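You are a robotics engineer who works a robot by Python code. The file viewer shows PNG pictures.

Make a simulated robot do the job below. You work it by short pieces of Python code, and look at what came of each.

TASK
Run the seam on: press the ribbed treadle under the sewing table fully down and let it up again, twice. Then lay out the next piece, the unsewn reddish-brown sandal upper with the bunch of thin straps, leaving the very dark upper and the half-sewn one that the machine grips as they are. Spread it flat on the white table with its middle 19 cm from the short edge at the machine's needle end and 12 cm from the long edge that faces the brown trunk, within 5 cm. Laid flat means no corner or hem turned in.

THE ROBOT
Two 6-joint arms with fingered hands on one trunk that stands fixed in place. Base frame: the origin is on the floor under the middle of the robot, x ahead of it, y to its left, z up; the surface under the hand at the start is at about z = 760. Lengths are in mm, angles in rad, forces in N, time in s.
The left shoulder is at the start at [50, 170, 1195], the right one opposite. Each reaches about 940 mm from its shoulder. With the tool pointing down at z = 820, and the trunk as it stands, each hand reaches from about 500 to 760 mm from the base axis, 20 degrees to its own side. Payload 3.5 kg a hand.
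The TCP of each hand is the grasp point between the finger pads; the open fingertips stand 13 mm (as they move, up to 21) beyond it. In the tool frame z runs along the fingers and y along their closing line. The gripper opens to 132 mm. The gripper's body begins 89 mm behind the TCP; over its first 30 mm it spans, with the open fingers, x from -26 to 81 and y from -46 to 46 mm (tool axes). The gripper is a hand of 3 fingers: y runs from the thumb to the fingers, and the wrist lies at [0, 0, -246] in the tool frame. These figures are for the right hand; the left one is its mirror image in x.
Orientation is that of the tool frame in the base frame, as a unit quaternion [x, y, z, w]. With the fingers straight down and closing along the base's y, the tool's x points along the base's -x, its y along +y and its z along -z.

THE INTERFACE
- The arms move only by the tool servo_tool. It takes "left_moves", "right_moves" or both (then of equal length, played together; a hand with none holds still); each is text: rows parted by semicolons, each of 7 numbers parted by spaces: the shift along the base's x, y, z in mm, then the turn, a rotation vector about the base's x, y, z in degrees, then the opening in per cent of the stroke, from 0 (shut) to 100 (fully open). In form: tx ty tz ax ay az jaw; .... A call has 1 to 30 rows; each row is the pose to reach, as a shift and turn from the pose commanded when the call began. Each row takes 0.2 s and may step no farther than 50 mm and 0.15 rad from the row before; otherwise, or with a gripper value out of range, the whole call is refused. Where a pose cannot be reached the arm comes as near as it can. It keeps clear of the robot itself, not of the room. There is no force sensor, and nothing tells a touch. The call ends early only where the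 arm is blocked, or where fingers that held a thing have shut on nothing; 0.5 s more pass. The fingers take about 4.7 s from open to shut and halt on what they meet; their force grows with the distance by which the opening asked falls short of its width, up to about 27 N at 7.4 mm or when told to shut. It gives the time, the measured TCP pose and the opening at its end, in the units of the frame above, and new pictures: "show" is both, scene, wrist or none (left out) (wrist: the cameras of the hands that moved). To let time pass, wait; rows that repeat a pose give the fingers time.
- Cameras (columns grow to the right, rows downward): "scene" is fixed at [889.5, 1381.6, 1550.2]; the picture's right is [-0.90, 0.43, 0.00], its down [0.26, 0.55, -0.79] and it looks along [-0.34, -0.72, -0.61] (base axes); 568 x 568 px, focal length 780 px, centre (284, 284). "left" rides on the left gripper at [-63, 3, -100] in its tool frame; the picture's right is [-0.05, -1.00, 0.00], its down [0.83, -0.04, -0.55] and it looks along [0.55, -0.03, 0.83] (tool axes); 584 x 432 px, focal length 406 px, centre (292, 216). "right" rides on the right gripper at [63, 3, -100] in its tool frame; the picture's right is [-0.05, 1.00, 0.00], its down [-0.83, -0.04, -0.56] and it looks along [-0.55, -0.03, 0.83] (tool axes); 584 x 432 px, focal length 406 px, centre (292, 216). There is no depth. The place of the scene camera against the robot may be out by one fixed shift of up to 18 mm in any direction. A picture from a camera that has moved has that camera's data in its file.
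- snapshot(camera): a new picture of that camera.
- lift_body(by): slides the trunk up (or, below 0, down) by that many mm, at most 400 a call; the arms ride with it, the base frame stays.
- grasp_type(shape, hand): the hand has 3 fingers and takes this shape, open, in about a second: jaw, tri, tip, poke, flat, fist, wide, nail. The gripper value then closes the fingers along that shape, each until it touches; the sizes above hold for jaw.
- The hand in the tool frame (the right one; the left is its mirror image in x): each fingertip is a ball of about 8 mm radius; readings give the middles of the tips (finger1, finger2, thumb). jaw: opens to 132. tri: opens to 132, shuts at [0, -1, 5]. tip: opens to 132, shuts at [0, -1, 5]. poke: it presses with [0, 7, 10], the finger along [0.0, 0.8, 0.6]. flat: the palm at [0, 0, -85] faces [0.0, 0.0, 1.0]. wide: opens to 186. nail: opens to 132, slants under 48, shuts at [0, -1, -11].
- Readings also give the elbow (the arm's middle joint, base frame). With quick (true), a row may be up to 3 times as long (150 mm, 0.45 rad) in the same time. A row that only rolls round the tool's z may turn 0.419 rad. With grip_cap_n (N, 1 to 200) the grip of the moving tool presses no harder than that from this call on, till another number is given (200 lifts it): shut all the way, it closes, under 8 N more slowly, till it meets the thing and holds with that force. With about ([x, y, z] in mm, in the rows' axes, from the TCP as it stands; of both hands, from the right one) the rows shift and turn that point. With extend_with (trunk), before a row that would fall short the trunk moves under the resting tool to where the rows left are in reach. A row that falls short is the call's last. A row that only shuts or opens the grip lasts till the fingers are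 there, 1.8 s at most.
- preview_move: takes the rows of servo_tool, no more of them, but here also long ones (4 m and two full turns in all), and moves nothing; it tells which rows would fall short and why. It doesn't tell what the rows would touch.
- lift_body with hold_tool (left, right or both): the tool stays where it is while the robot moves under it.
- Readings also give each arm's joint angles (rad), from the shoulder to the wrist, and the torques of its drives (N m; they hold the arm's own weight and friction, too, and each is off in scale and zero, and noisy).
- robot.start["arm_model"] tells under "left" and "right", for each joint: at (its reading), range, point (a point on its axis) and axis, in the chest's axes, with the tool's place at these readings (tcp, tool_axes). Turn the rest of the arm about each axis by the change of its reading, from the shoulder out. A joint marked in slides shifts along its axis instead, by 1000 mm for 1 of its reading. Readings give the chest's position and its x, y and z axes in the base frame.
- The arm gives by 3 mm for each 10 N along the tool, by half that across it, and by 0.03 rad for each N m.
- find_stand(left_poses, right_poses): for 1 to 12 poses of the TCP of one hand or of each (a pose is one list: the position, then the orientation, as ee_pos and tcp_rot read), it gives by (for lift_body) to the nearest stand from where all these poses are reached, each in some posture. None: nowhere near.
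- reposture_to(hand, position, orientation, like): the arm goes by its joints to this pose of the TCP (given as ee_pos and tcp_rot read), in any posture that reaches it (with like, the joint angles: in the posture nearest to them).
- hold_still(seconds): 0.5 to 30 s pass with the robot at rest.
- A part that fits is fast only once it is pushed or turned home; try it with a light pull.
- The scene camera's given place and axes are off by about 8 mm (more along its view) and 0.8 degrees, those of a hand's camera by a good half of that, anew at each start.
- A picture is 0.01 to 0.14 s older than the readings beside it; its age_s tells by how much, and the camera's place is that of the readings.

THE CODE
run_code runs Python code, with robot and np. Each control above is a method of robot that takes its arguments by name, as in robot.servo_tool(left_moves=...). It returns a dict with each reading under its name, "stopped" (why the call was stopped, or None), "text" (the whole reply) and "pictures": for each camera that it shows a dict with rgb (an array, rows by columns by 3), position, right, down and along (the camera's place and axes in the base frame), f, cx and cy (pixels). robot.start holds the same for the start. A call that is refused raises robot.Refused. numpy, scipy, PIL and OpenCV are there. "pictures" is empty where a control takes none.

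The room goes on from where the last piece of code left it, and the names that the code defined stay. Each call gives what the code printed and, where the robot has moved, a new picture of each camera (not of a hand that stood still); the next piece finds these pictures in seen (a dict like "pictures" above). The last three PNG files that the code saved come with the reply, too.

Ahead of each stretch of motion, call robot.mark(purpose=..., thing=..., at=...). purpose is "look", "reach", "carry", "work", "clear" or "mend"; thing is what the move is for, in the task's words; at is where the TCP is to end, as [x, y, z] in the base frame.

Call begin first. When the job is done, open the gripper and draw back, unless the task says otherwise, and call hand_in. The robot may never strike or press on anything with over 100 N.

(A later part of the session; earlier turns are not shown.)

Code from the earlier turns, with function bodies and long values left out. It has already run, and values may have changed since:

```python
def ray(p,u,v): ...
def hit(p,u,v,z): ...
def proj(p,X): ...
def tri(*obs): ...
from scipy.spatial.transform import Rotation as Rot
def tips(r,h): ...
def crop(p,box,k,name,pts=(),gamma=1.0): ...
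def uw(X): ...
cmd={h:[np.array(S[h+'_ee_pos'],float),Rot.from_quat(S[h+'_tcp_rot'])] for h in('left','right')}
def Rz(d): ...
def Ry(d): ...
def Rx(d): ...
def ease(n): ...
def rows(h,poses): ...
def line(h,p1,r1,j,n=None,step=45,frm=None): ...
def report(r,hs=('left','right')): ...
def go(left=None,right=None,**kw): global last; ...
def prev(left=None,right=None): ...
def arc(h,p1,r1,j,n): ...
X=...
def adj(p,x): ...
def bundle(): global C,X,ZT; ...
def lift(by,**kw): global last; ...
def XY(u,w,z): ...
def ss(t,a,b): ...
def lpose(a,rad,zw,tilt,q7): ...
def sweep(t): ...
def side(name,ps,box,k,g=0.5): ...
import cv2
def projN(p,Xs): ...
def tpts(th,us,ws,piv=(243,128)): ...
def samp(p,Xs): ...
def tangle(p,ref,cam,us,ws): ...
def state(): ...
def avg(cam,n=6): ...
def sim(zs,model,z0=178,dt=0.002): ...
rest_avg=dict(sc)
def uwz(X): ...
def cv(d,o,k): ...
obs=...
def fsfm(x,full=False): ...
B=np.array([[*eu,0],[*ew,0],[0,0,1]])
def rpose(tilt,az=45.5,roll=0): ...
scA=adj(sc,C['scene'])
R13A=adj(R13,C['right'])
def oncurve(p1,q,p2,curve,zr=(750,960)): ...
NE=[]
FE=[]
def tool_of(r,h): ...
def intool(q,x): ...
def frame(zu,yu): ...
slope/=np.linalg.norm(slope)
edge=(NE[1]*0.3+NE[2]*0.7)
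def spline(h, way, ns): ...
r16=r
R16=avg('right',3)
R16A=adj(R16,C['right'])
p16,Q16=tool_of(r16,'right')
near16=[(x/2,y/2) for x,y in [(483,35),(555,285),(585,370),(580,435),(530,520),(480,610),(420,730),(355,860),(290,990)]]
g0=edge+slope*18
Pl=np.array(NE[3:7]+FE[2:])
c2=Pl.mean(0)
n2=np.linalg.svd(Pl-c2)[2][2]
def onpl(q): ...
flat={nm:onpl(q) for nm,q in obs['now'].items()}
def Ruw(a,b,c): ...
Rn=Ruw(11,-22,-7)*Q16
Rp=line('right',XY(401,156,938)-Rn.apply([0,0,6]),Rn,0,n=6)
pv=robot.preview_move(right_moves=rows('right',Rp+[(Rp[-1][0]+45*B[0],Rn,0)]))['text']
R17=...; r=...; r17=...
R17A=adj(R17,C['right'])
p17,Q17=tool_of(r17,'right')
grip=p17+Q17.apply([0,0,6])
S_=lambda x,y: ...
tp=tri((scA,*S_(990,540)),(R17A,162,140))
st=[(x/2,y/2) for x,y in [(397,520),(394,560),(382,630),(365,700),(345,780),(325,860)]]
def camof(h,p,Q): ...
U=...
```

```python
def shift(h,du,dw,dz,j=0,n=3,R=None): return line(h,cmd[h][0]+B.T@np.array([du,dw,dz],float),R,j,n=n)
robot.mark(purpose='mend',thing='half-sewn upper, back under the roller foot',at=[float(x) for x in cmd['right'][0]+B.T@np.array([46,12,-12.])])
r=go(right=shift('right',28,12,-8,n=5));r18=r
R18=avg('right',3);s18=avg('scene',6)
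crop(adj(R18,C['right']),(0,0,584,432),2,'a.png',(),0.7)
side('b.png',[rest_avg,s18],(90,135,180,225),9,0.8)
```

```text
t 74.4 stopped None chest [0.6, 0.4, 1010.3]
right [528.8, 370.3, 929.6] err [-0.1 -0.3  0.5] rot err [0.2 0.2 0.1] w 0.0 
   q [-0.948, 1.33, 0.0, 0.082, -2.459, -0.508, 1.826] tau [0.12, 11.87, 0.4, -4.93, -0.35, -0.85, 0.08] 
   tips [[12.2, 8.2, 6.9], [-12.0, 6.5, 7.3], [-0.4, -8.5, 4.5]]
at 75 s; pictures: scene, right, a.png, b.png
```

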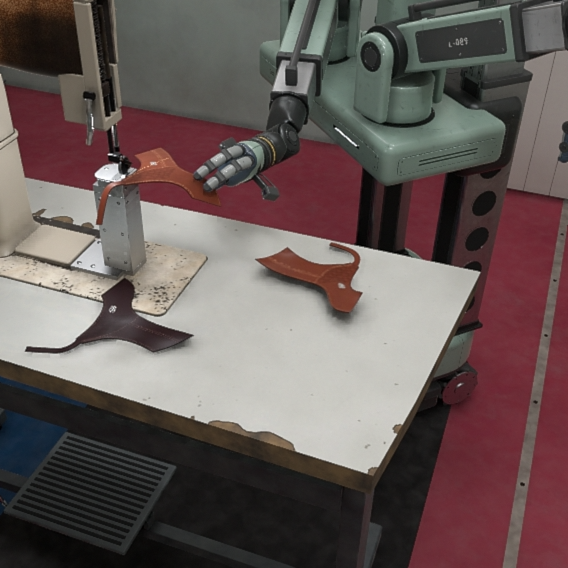

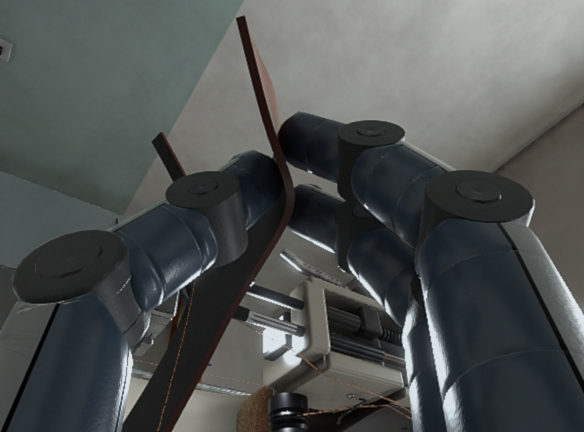

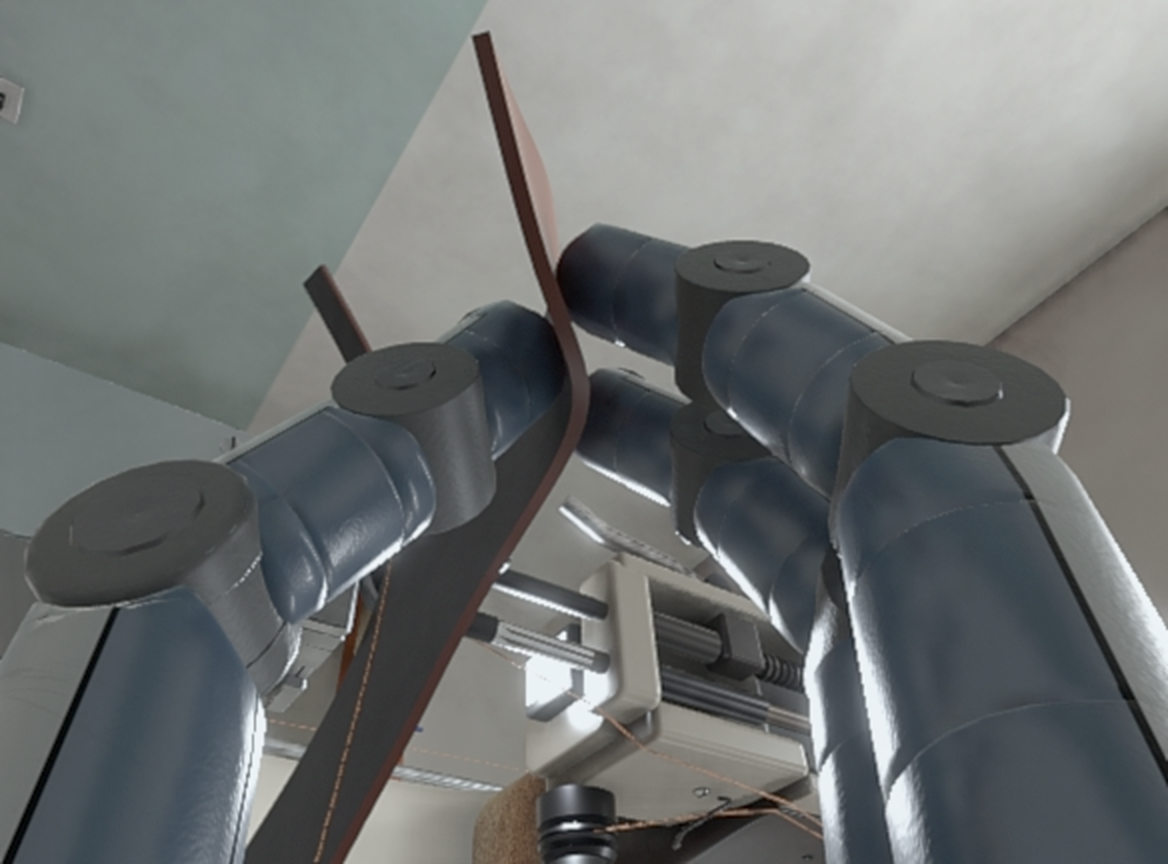

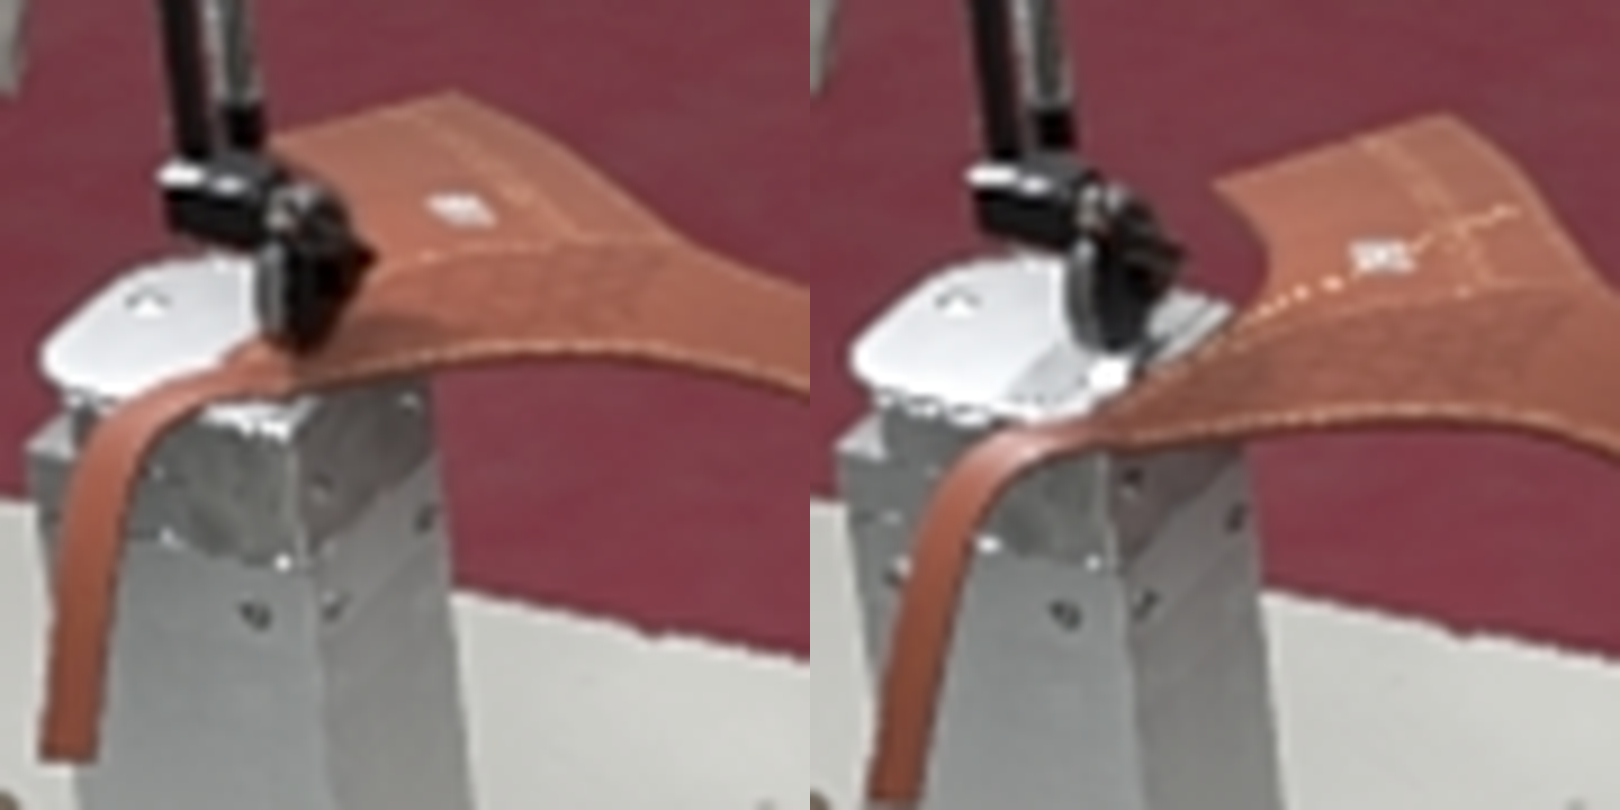

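```python
R18=avg('right',5);R18A=adj(R18,C['right'])
crop(R18A,(130,255,230,365),9,'a.png',[X['pNL'],X['pFL'],XY(543,200,943)],0.5)
S_=lambda x,y:(90+(x-810)/9,135+y/9)
st=[(x/2,y/2) for x,y in [(391,520),(388,565),(377,630),(359,700),(338,780),(317,860)]]
for q in [(1210,348),(1258,312),(1300,292),(1335,283),(1383,257)]:
    v=oncurve(scA,S_(*q),R18A,st,(880,990));print('stitch',uwz(v[0]),v[1],proj(R18A,v[0]))
print('root',[uwz(hit(scA,*S_(1098,412),z)) for z in (940,944)])
```

```text
stitch [528.1 196.5 943.8] 0.1 [194.1 278.8]
stitch [527.  181.5 943.2] 0.2 [190.3 303.7]
stitch [524.8 170.5 942. ] 0.2 [186.6 322. ]
stitch [522.1 162.9 940.5] 0.1 [183.6 334.2]
stitch [520.5 148.1 938.5] 0.2 [175.3 365.3]
root [array([538.6, 217.2, 940. ]), array([534.7, 223.3, 944. ])]
at 75 s; pictures: a.png
```

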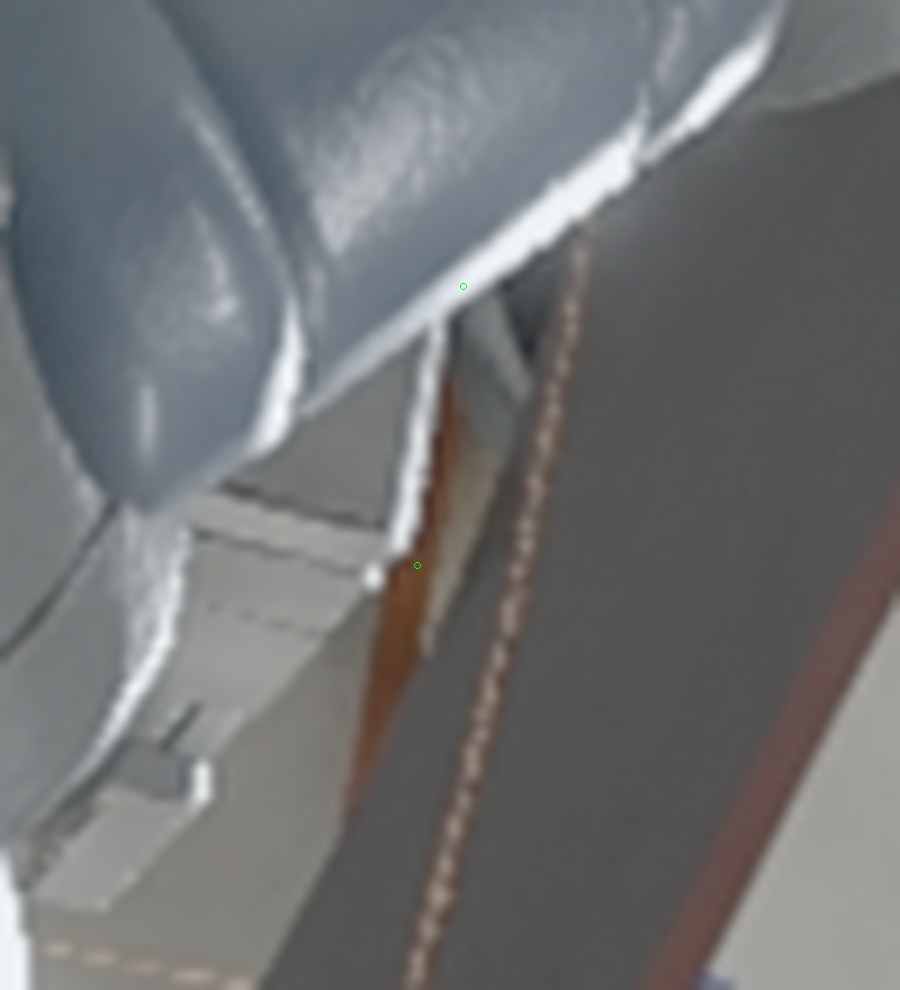

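```python
def view():
    Rx_=avg('right',3);sx=avg('scene',6)
    crop(adj(Rx_,C['right']),(100,100,330,400),3.5,'a.png',(),0.55)
    side('b.png',[rest_avg,sx],(85,135,175,230),9,0.8)
    return Rx_,sx
r=go(right=shift('right',12,0,-0.5,n=3));r19=r
R19,s19=view()
```

```text
t 75.7 stopped None chest [0.6, 0.4, 1010.3]
right [537.9, 361.4, 928.3] err [ 0.5 -0.8 -0.3] rot err [0.2 0.2 0.1] w 0.0 
   q [-0.925, 1.328, 0.0, 0.079, -2.499, -0.494, 1.866] tau [0.19, 11.78, 0.06, -5.46, -0.31, -0.99, 0.1] 
   tips [[12.2, 8.2, 6.9], [-12.0, 6.5, 7.3], [-0.4, -8.5, 4.5]]
at 76 s; pictures: scene, right, a.png, b.png
```

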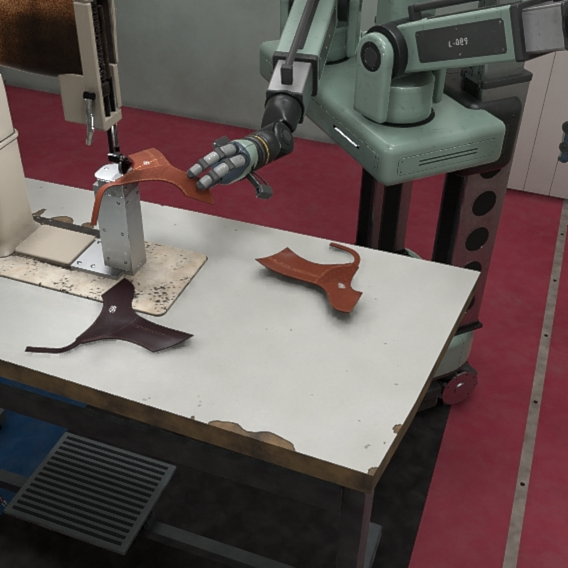

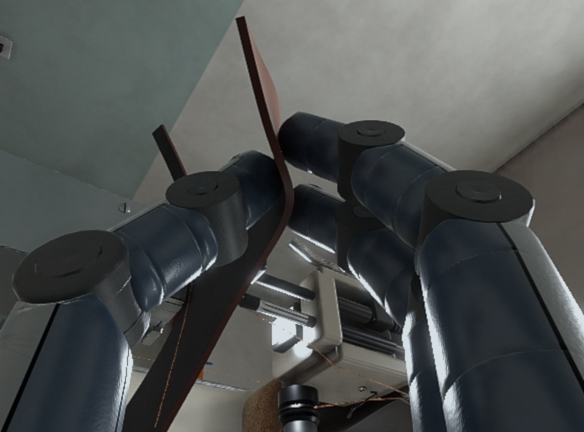

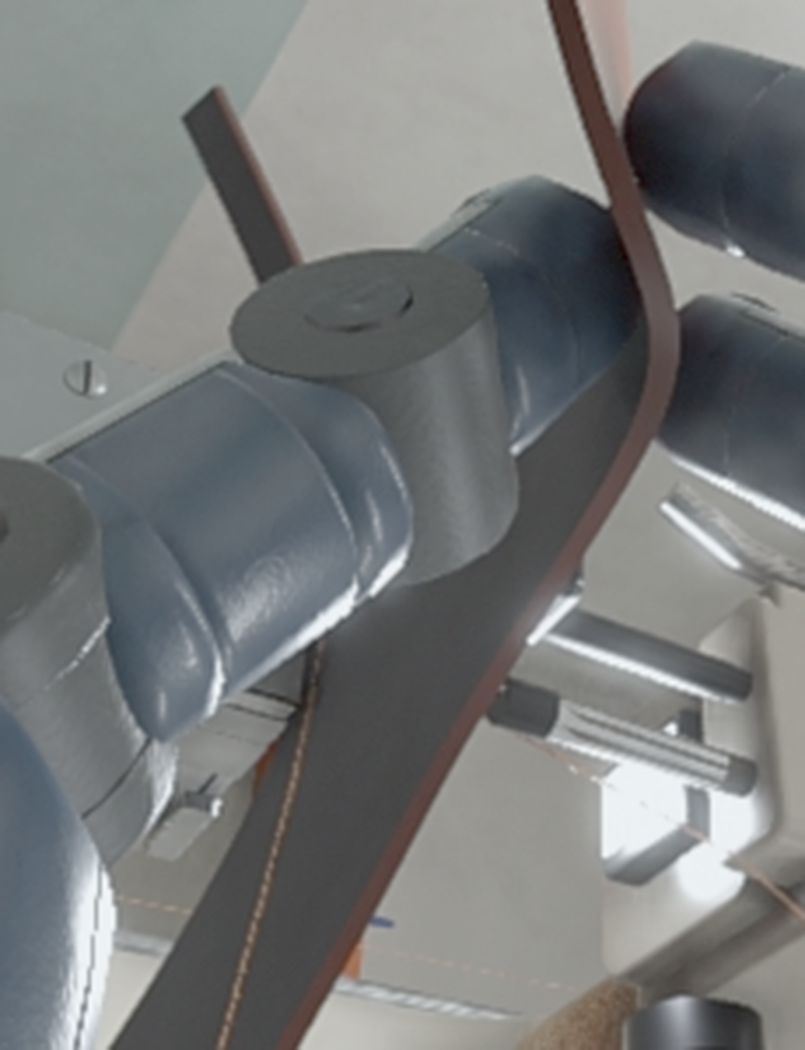

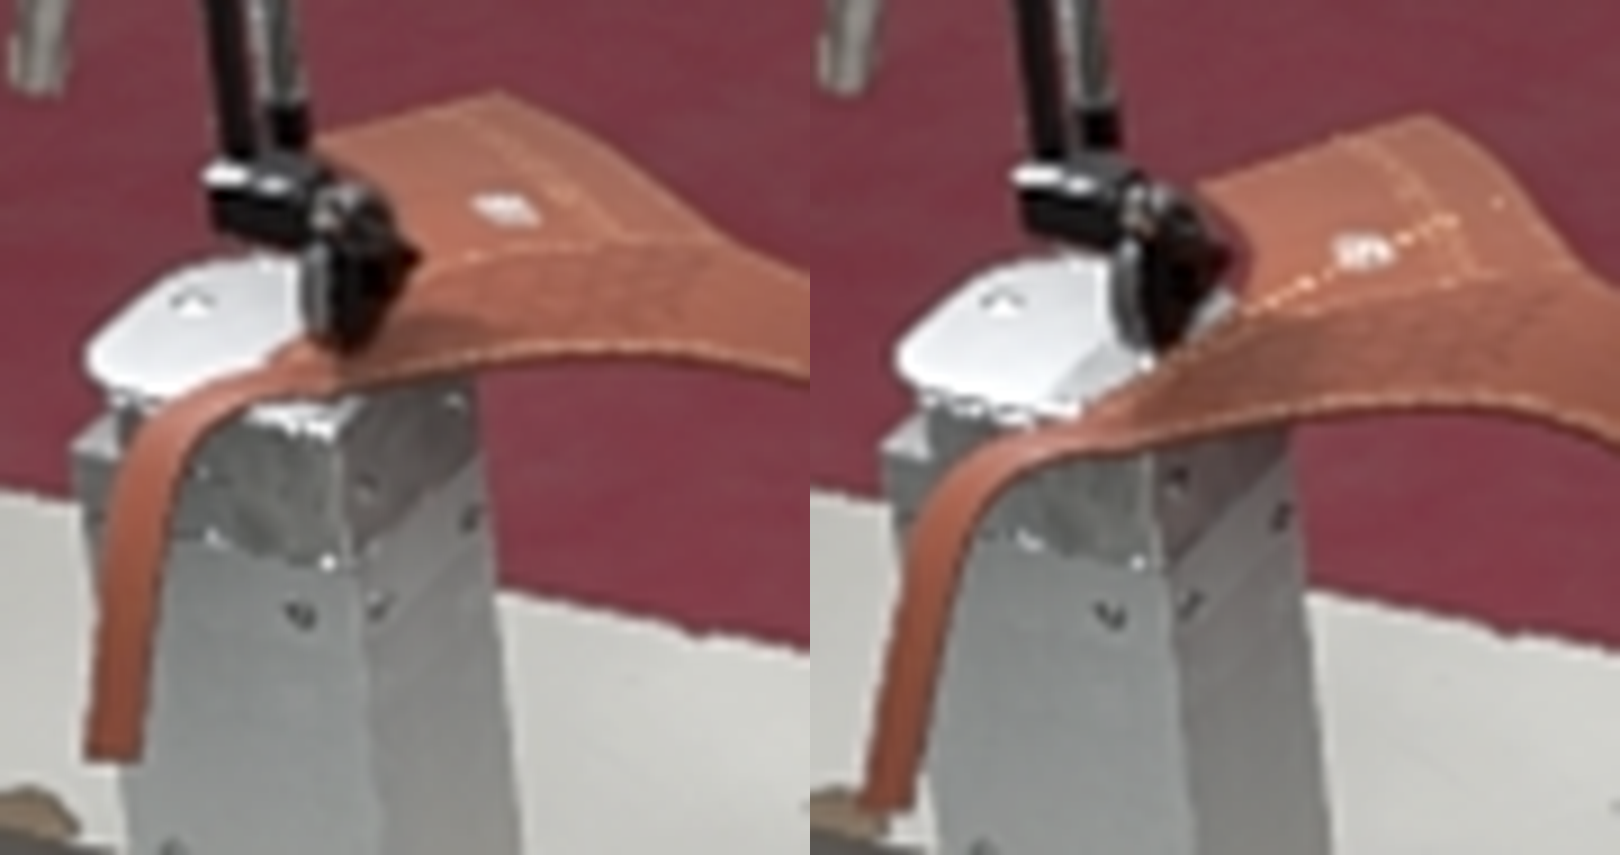

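```python
r=go(right=shift('right',8,0,0,n=3));r20=r
R20,s20=view()
side('c.png',[s18,s19,s20],(88,150,148,230),9,0.8)
```

```text
t 76.8 stopped None chest [0.5, 0.4, 1010.3]
right [541.2, 356.8, 928.5] err [-1.9  0.3 -0.1] rot err [0.1 0.1 0.2] w 0.0 
   q [-0.911, 1.328, 0.0, 0.079, -2.525, -0.487, 1.89] tau [1.42, 11.99, 0.05, -4.56, -0.1, -1.08, 0.1] 
   tips [[12.2, 8.2, 6.9], [-12.2, 8.2, 7.1], [-0.4, -8.5, 4.5]]
at 77 s; pictures: scene, right, a.png, b.png, c.png
```

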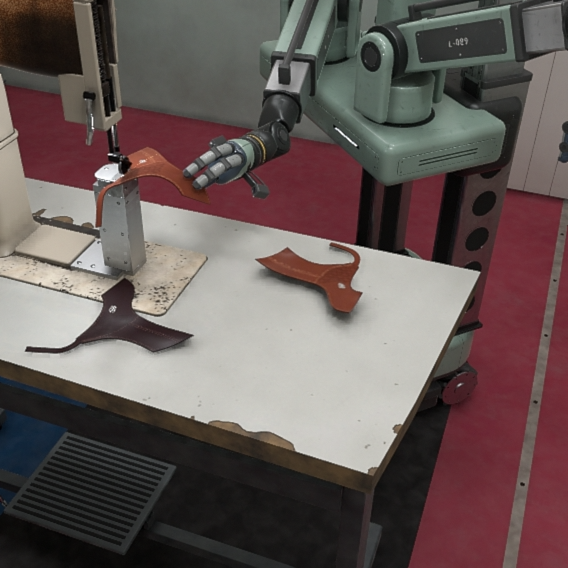

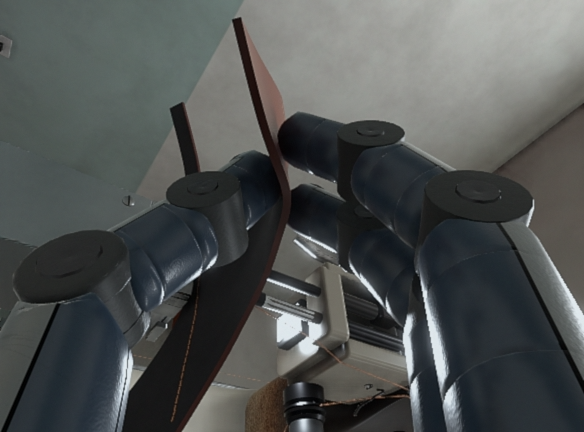

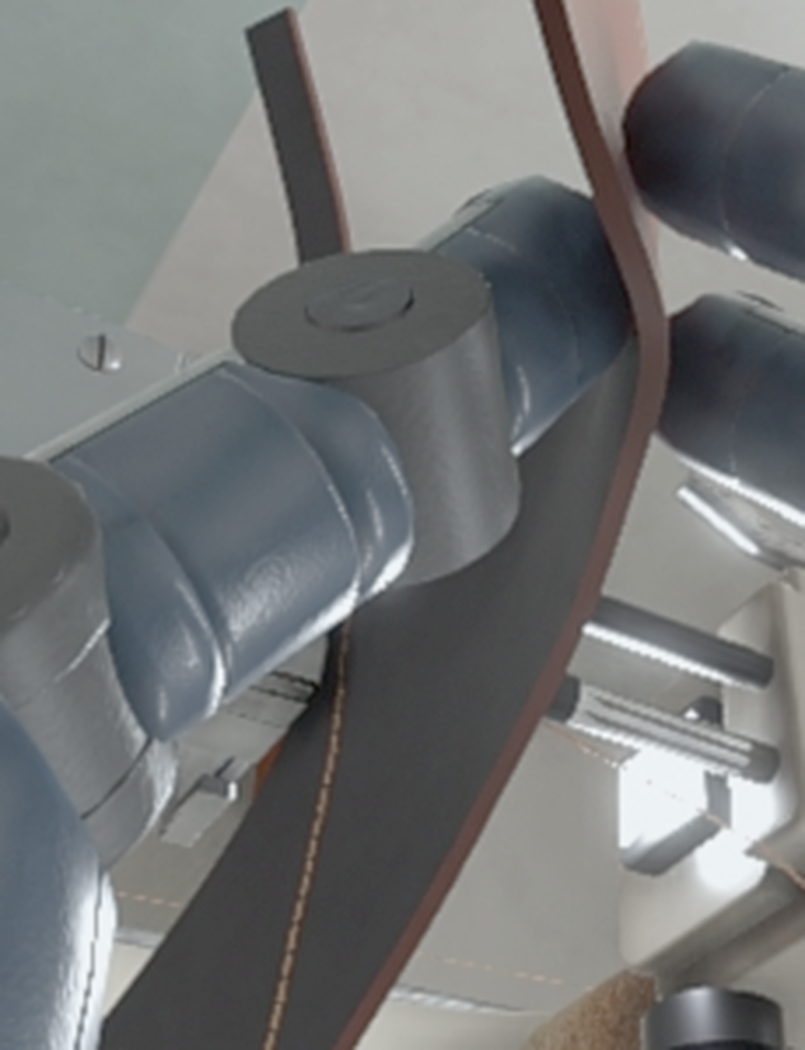

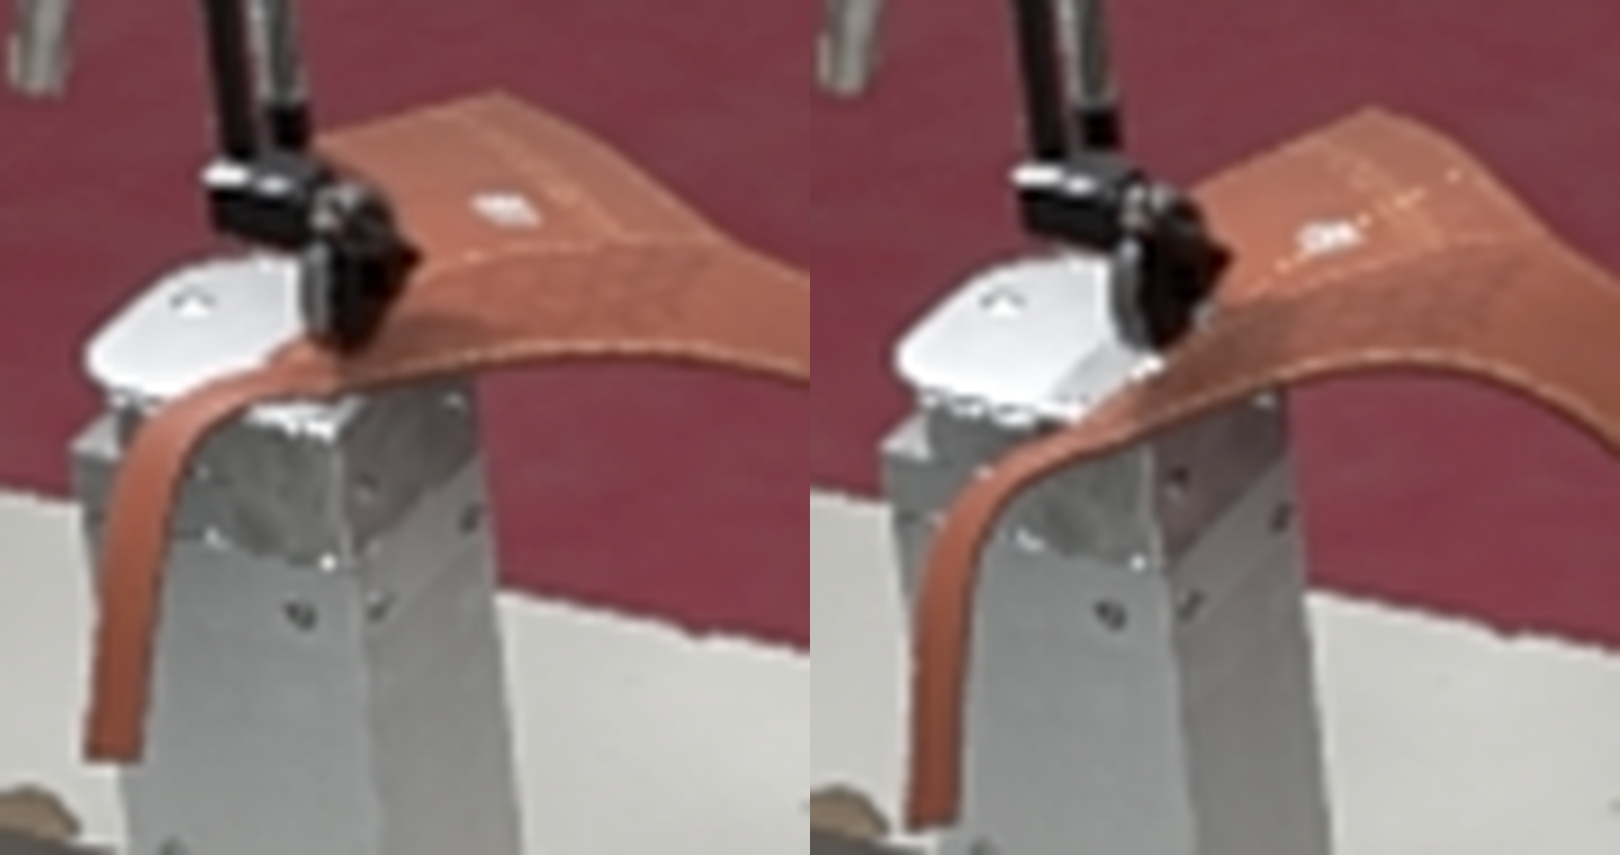

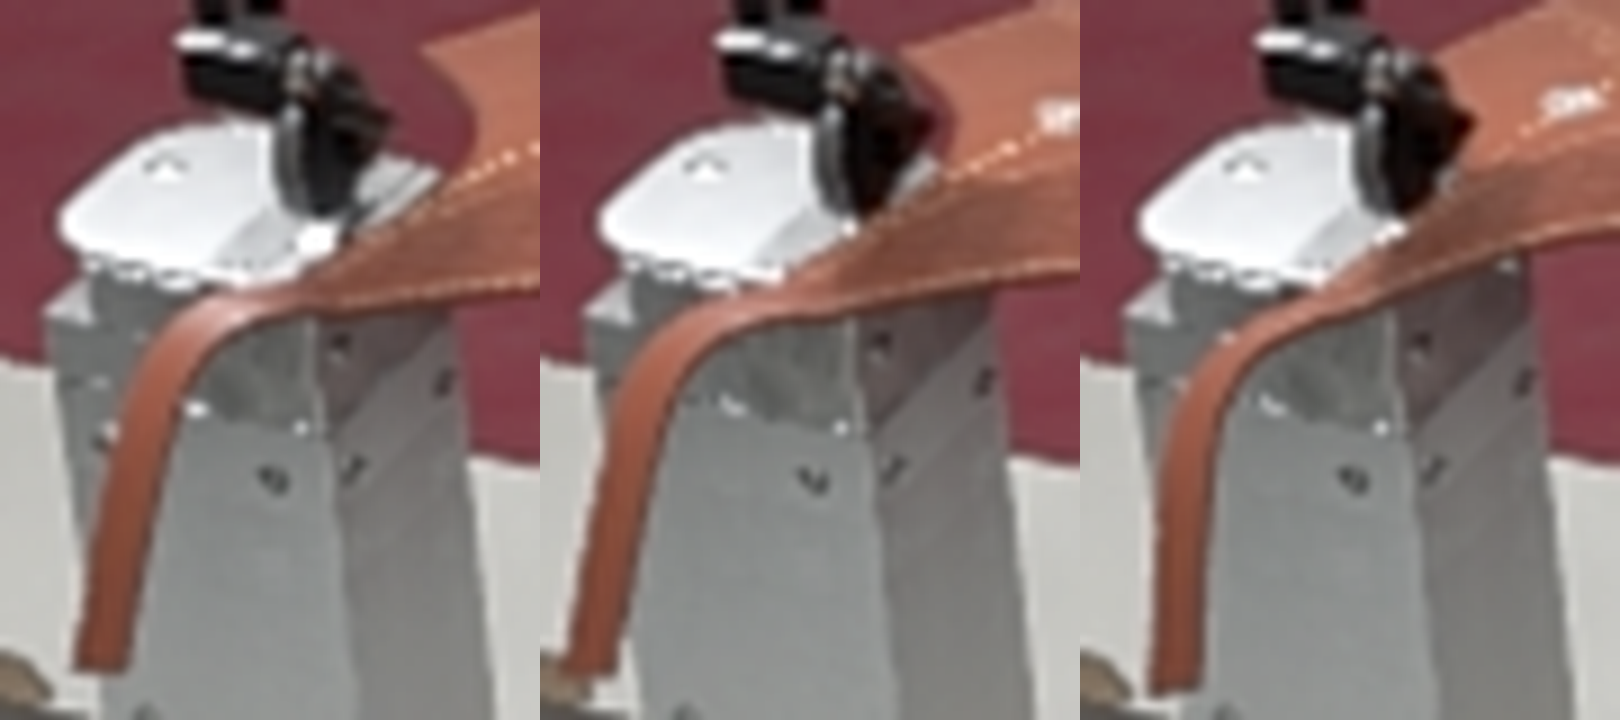

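```python
r=go(right=shift('right',-17,-1,0,n=4));r21=r
R21,s21=view()
side('c.png',[s18,s19,s21],(88,150,148,230),9,0.8)
side('a.png',[R18,R19,R21],(120,100,240,380),4,0.55)
```

```text
t 78.1 stopped None chest [0.6, 0.4, 1010.3]
right [532.2, 367.3, 928.7] err [ 1.9 -0.4  0.1] rot err [0.2 0.1 0.1] w 0.0 
   q [-0.942, 1.328, 0.0, 0.08, -2.468, -0.506, 1.836] tau [-0.44, 12.68, 0.28, -4.95, -0.2, -0.83, 0.0] 
   tips [[12.2, 8.2, 6.9], [-12.2, 8.2, 7.1], [-0.4, -8.5, 4.5]]
at 78 s; pictures: scene, right, b.png, c.png, a.png
```

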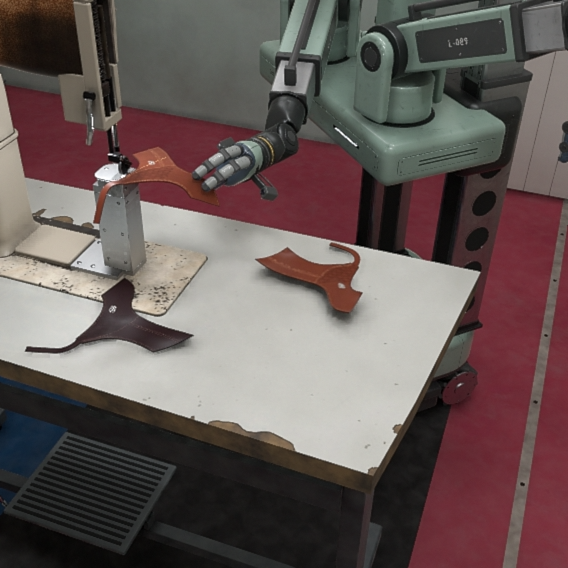

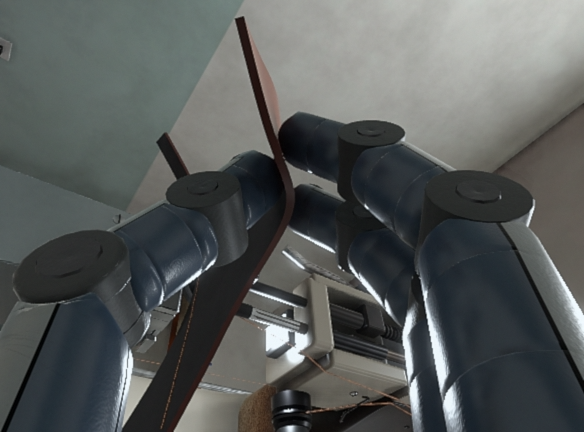

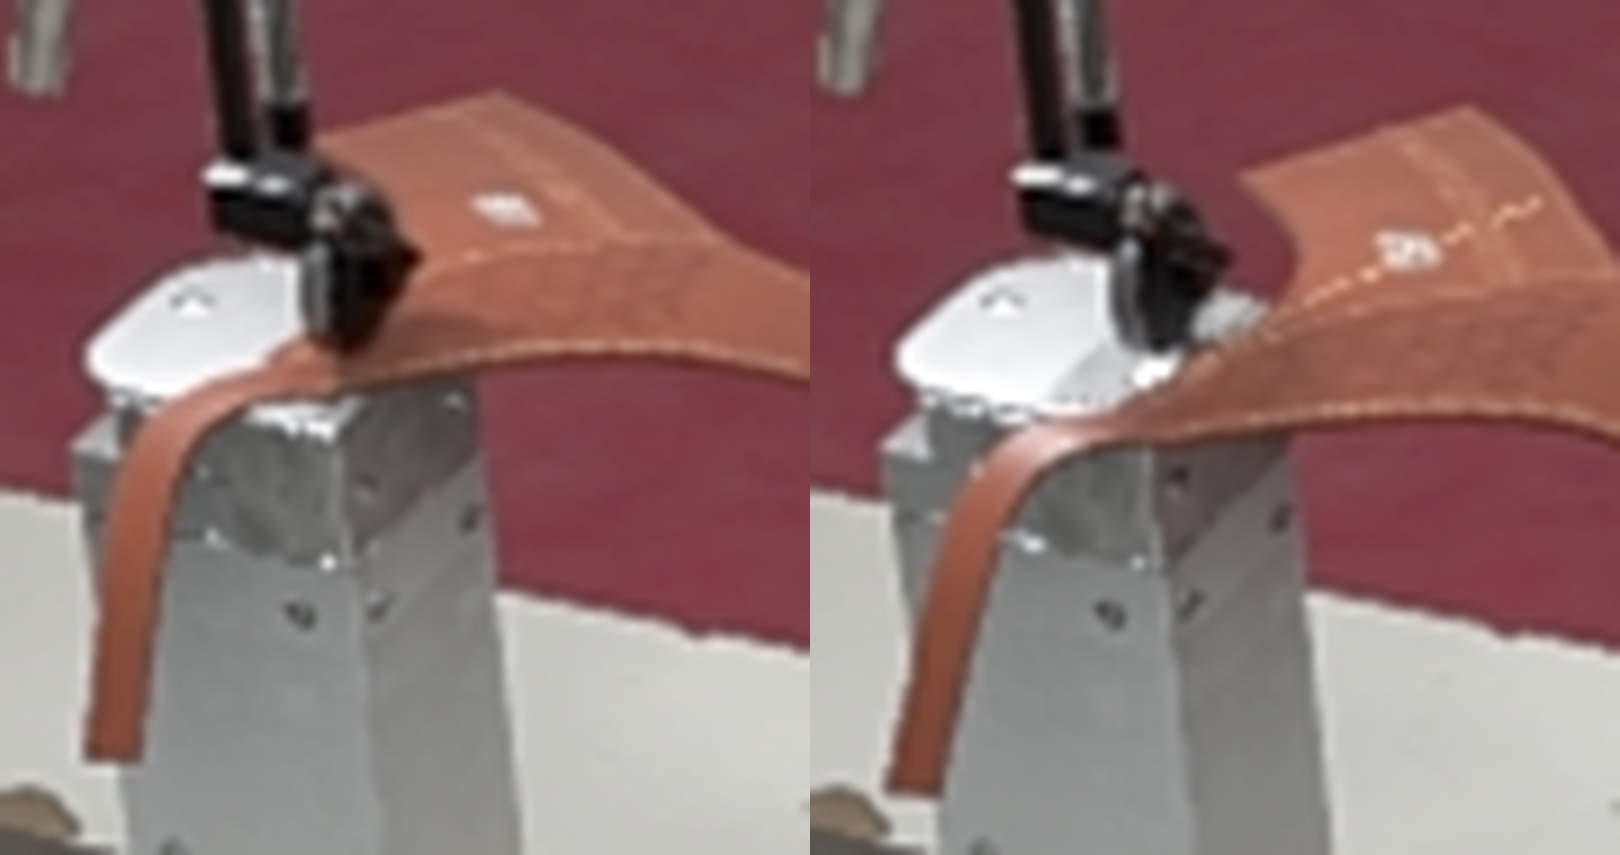

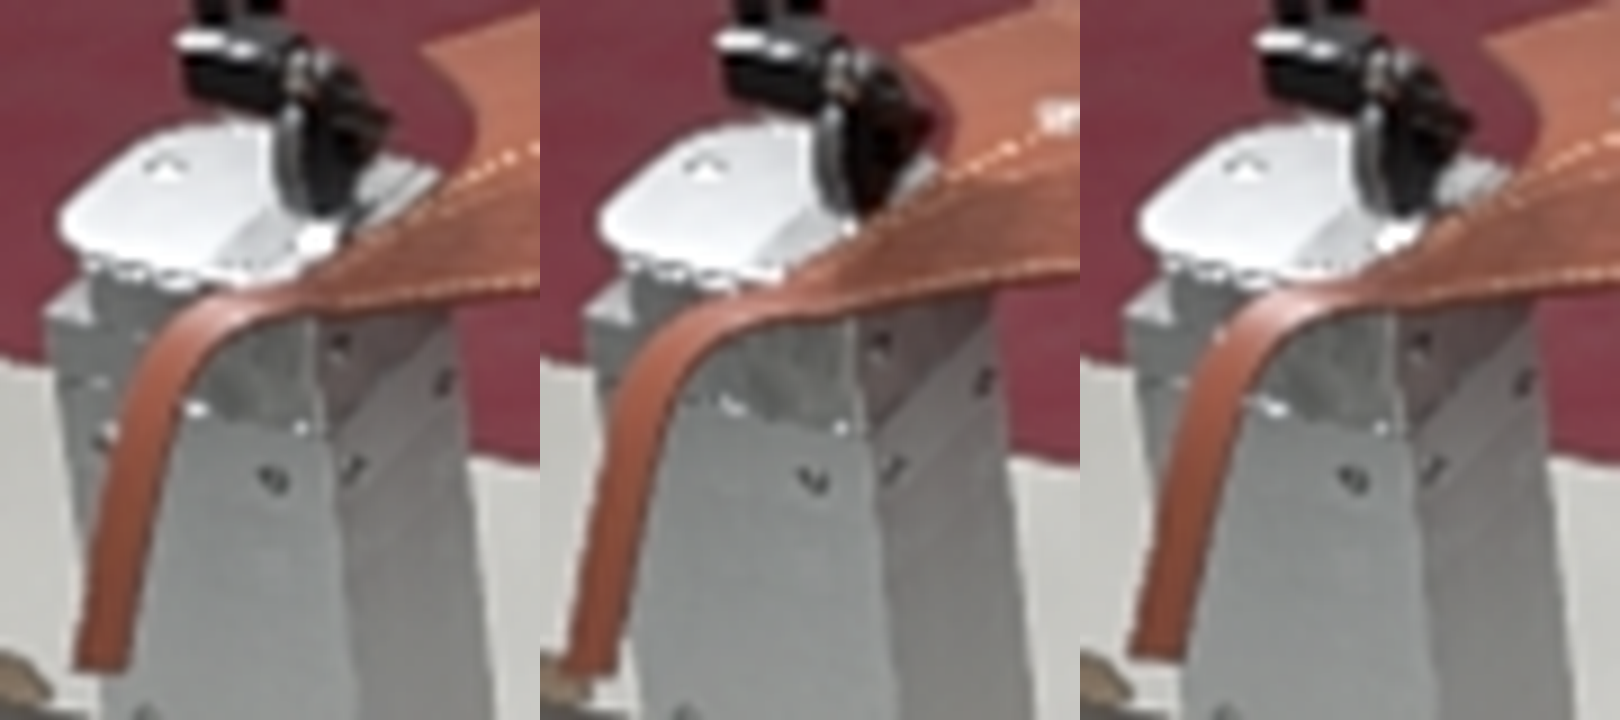

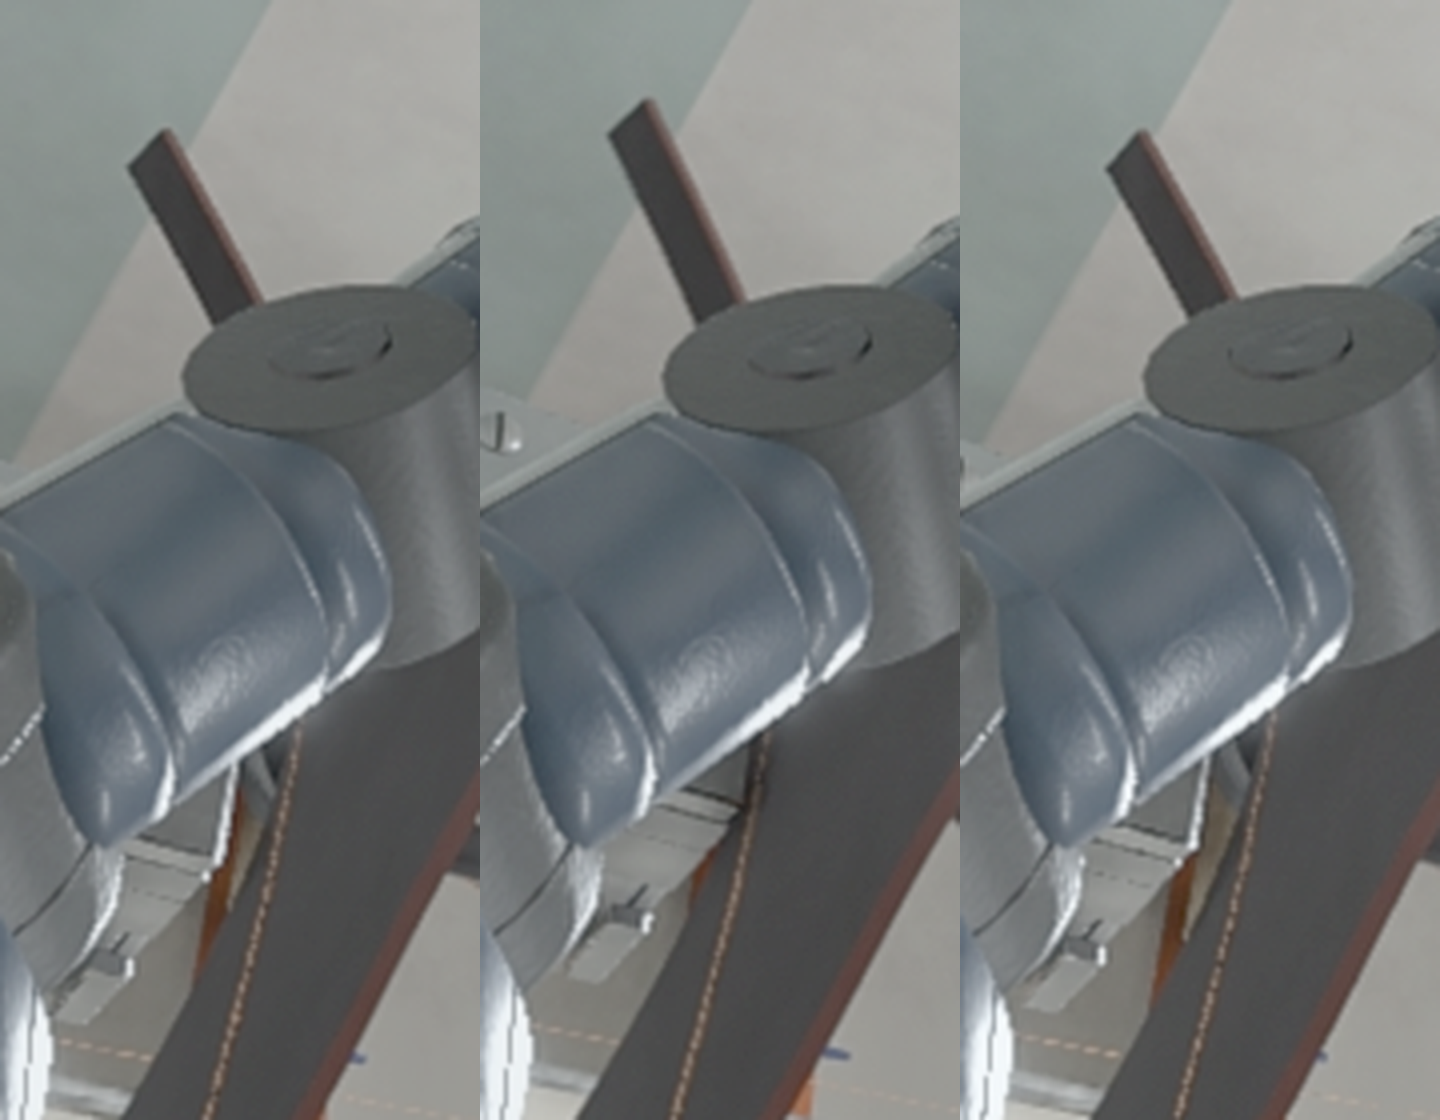

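```python
R21=avg('right',4);s21=avg('scene',8);R21A=adj(R21,C['right'])
crop(s21,(105,135,225,215),12,'a.png',(),0.8)
crop(R21A,(100,240,300,432),5,'b.png',(),0.5)
S_=lambda x,y:(85+(x-810)/9,135+y/9)
for q,z in [((1118,410),944),((1180,370),945),((1230,342),945),((1270,315),944),((1292,285),941),((1297,255),938),((1285,220),935),((1240,175),932)]:
    Xe=hit(scA,*S_(*q),z);print(uwz(Xe),proj(R21A,Xe))
p21,Q21=tool_of(r21,'right');print('grip',uwz(p21+Q21.apply([0,0,6])))
out=[(372,722),(400,680),(430,635),(455,590),(468,540),(470,480),(462,420),(440,360),(403,305),(536,112),(580,200),(610,275),(650,385),(688,486),(735,540),(830,572),(930,588),(1007,684),(815,759),(750,722),(680,705),(600,706),(500,735),(405,762)]
O3=np.array([onpl((10+x/6,190+y/6)) for x,y in out])
ex=flat['a']-flat['c'];ex/=np.linalg.norm(ex);n2*=np.sign(n2[2]);ey=np.cross(n2,ex)
def pat(Xp,ang=-30):
    v=np.array([(Xp-g0)@ex,(Xp-g0)@ey]);c,s=np.cos(np.radians(ang)),np.sin(np.radians(ang));return np.array([c*v[0]-s*v[1],s*v[0]+c*v[1]])
PAT=np.array([pat(x) for x in O3]);print(PAT.round().tolist(),'logo',pat(flat['logo']))
m=cv2.moments(PAT.astype('float32'));print('centroid',m['m10']/m['m00'],m['m01']/m['m00'])
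```

```text
[538.9 224.2 944. ] [194.7 243.1]
[535.  209.9 945. ] [196.3 260.4]
[531.8 198.2 945. ] [196.2 275.6]
[531.  185.7 944. ] [191.9 295.3]
[535.4 170.  941. ] [177.4 327.1]
[542.6 155.2 938. ] [159.2 362.9]
[553.6 139.5 935. ] [136.  406.4]
[572.2 122.4 932. ] [104.7 461.2]
grip [433.6 168.  929.6]
[[99.0, 61.0], [96.0, 48.0], [94.0, 35.0], [92.0, 22.0], [95.0, 8.0], [100.0, -7.0], [108.0, -21.0], [120.0, -34.0], [135.0, -44.0], [123.0, -105.0], [103.0, -87.0], [88.0, -71.0], [67.0, -47.0], [47.0, -25.0], [30.0, -16.0], [4.0, -17.0], [-22.0, -22.0], [-50.0, -5.0], [-11.0, 30.0], [9.0, 27.0], [27.0, 29.0], [46.0, 37.0], [67.0, 53.0], [87.0, 68.0]] logo [ 85.8 -17.6]
centroid 59.371633560964725 -10.094429695041882
at 78 s; pictures: a.png, b.png
```

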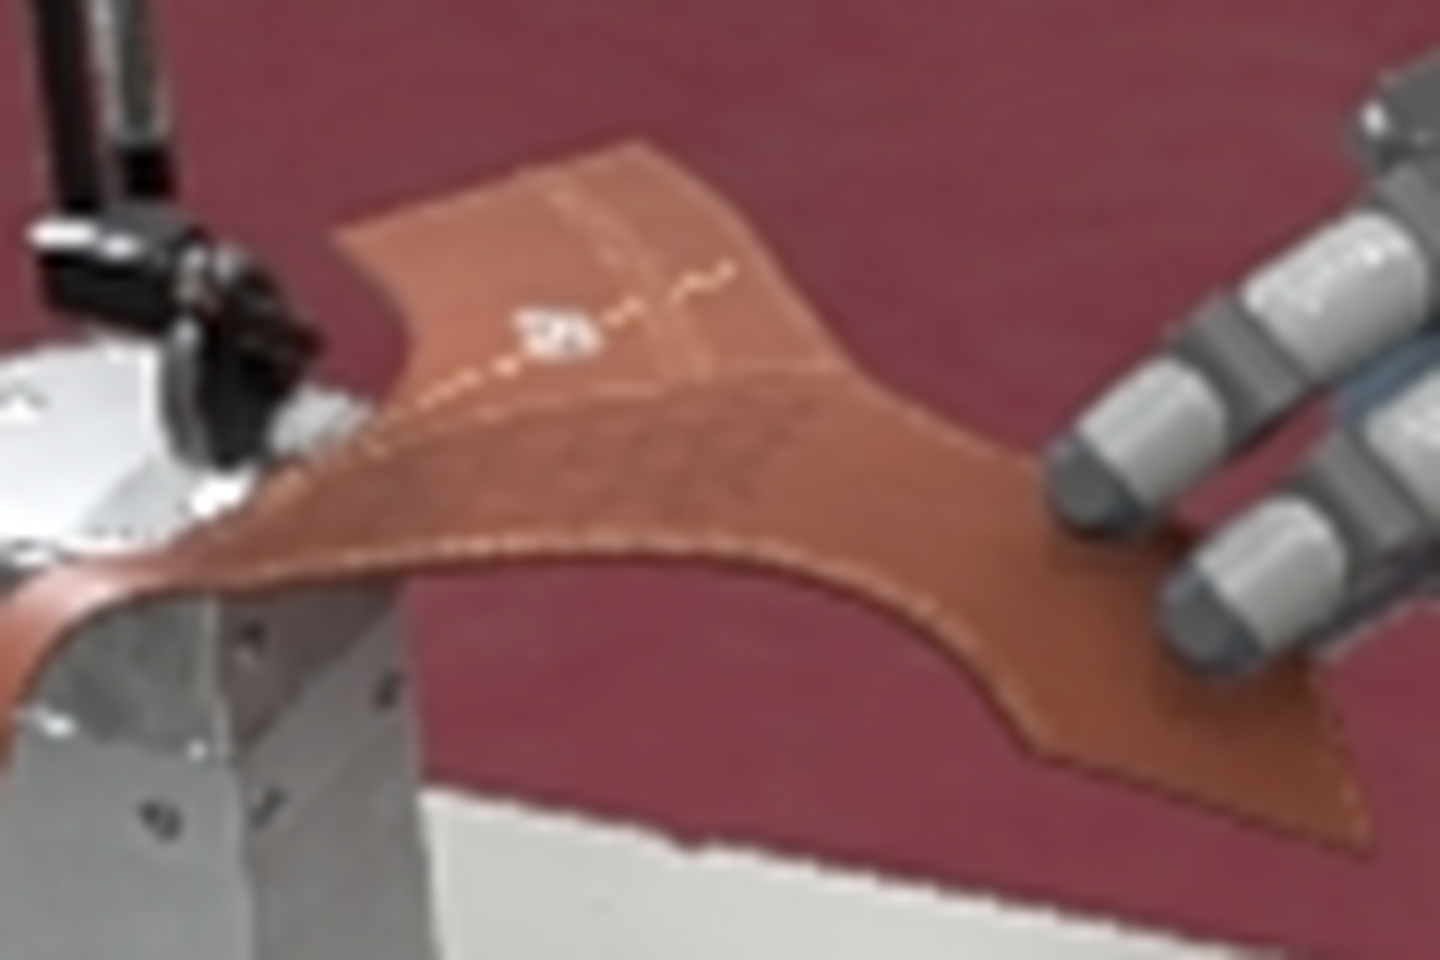

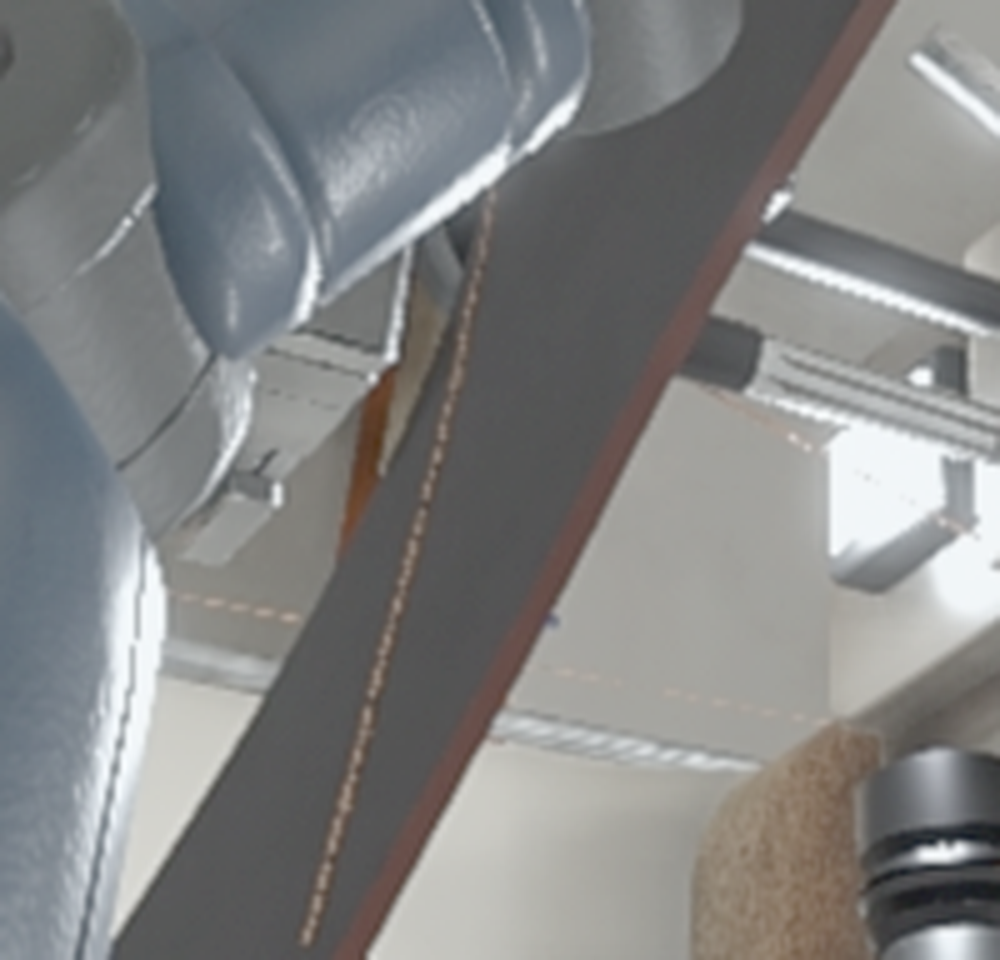

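```python
def d3(du,dw,dz): return B.T@np.array([du,dw,dz],float)
p0_=cmd['right'][0].copy();Rr_=cmd['right'][1]
r=go(right=[(p0_+d3(3,0,0),Rr_,0),(p0_+d3(4.5,0,-1.5),Rr_,0),(p0_+d3(5,0,-3.5),Rr_,0)]);r22=r
R22=avg('right',3);s22=avg('scene',6)
r=go(right=shift('right',8,0,-0.5,n=3));r23=r
R23=avg('right',3);s23=avg('scene',6)
side('c.png',[s19,s22,s23],(88,150,148,230),9,0.8)
side('a.png',[R21,R22,R23],(120,100,240,380),4,0.55)
```

```text
t 79.2 stopped None chest [0.6, 0.4, 1010.3]
right [532.7, 364.3, 924.8] err [-1.2  0.1 -0.3] rot err [0.2 0.1 0.1] w 0.0 
   q [-0.935, 1.319, 0.0, 0.08, -2.492, -0.508, 1.861] tau [-0.7, 11.89, 0.07, -5.1, -0.34, -1.0, 0.09] 
   tips [[12.2, 8.2, 6.9], [-12.2, 8.2, 7.1], [-0.4, -8.5, 4.5]]
t 80.6 stopped None chest [0.6, 0.4, 1010.3]
right [540.0, 359.0, 923.3] err [ 0.4  0.4 -1.3] rot err [0.2 0.1 0.1] w 0.0 
   q [-0.92, 1.316, 0.0, 0.08, -2.522, -0.499, 1.89] tau [0.26, 12.0, 0.11, -5.21, -0.28, -0.92, 0.1] 
   tips [[12.2, 8.2, 6.9], [-12.2, 8.2, 7.1], [-0.4, -8.5, 4.5]]
at 81 s; pictures: scene, right, c.png, a.png
```

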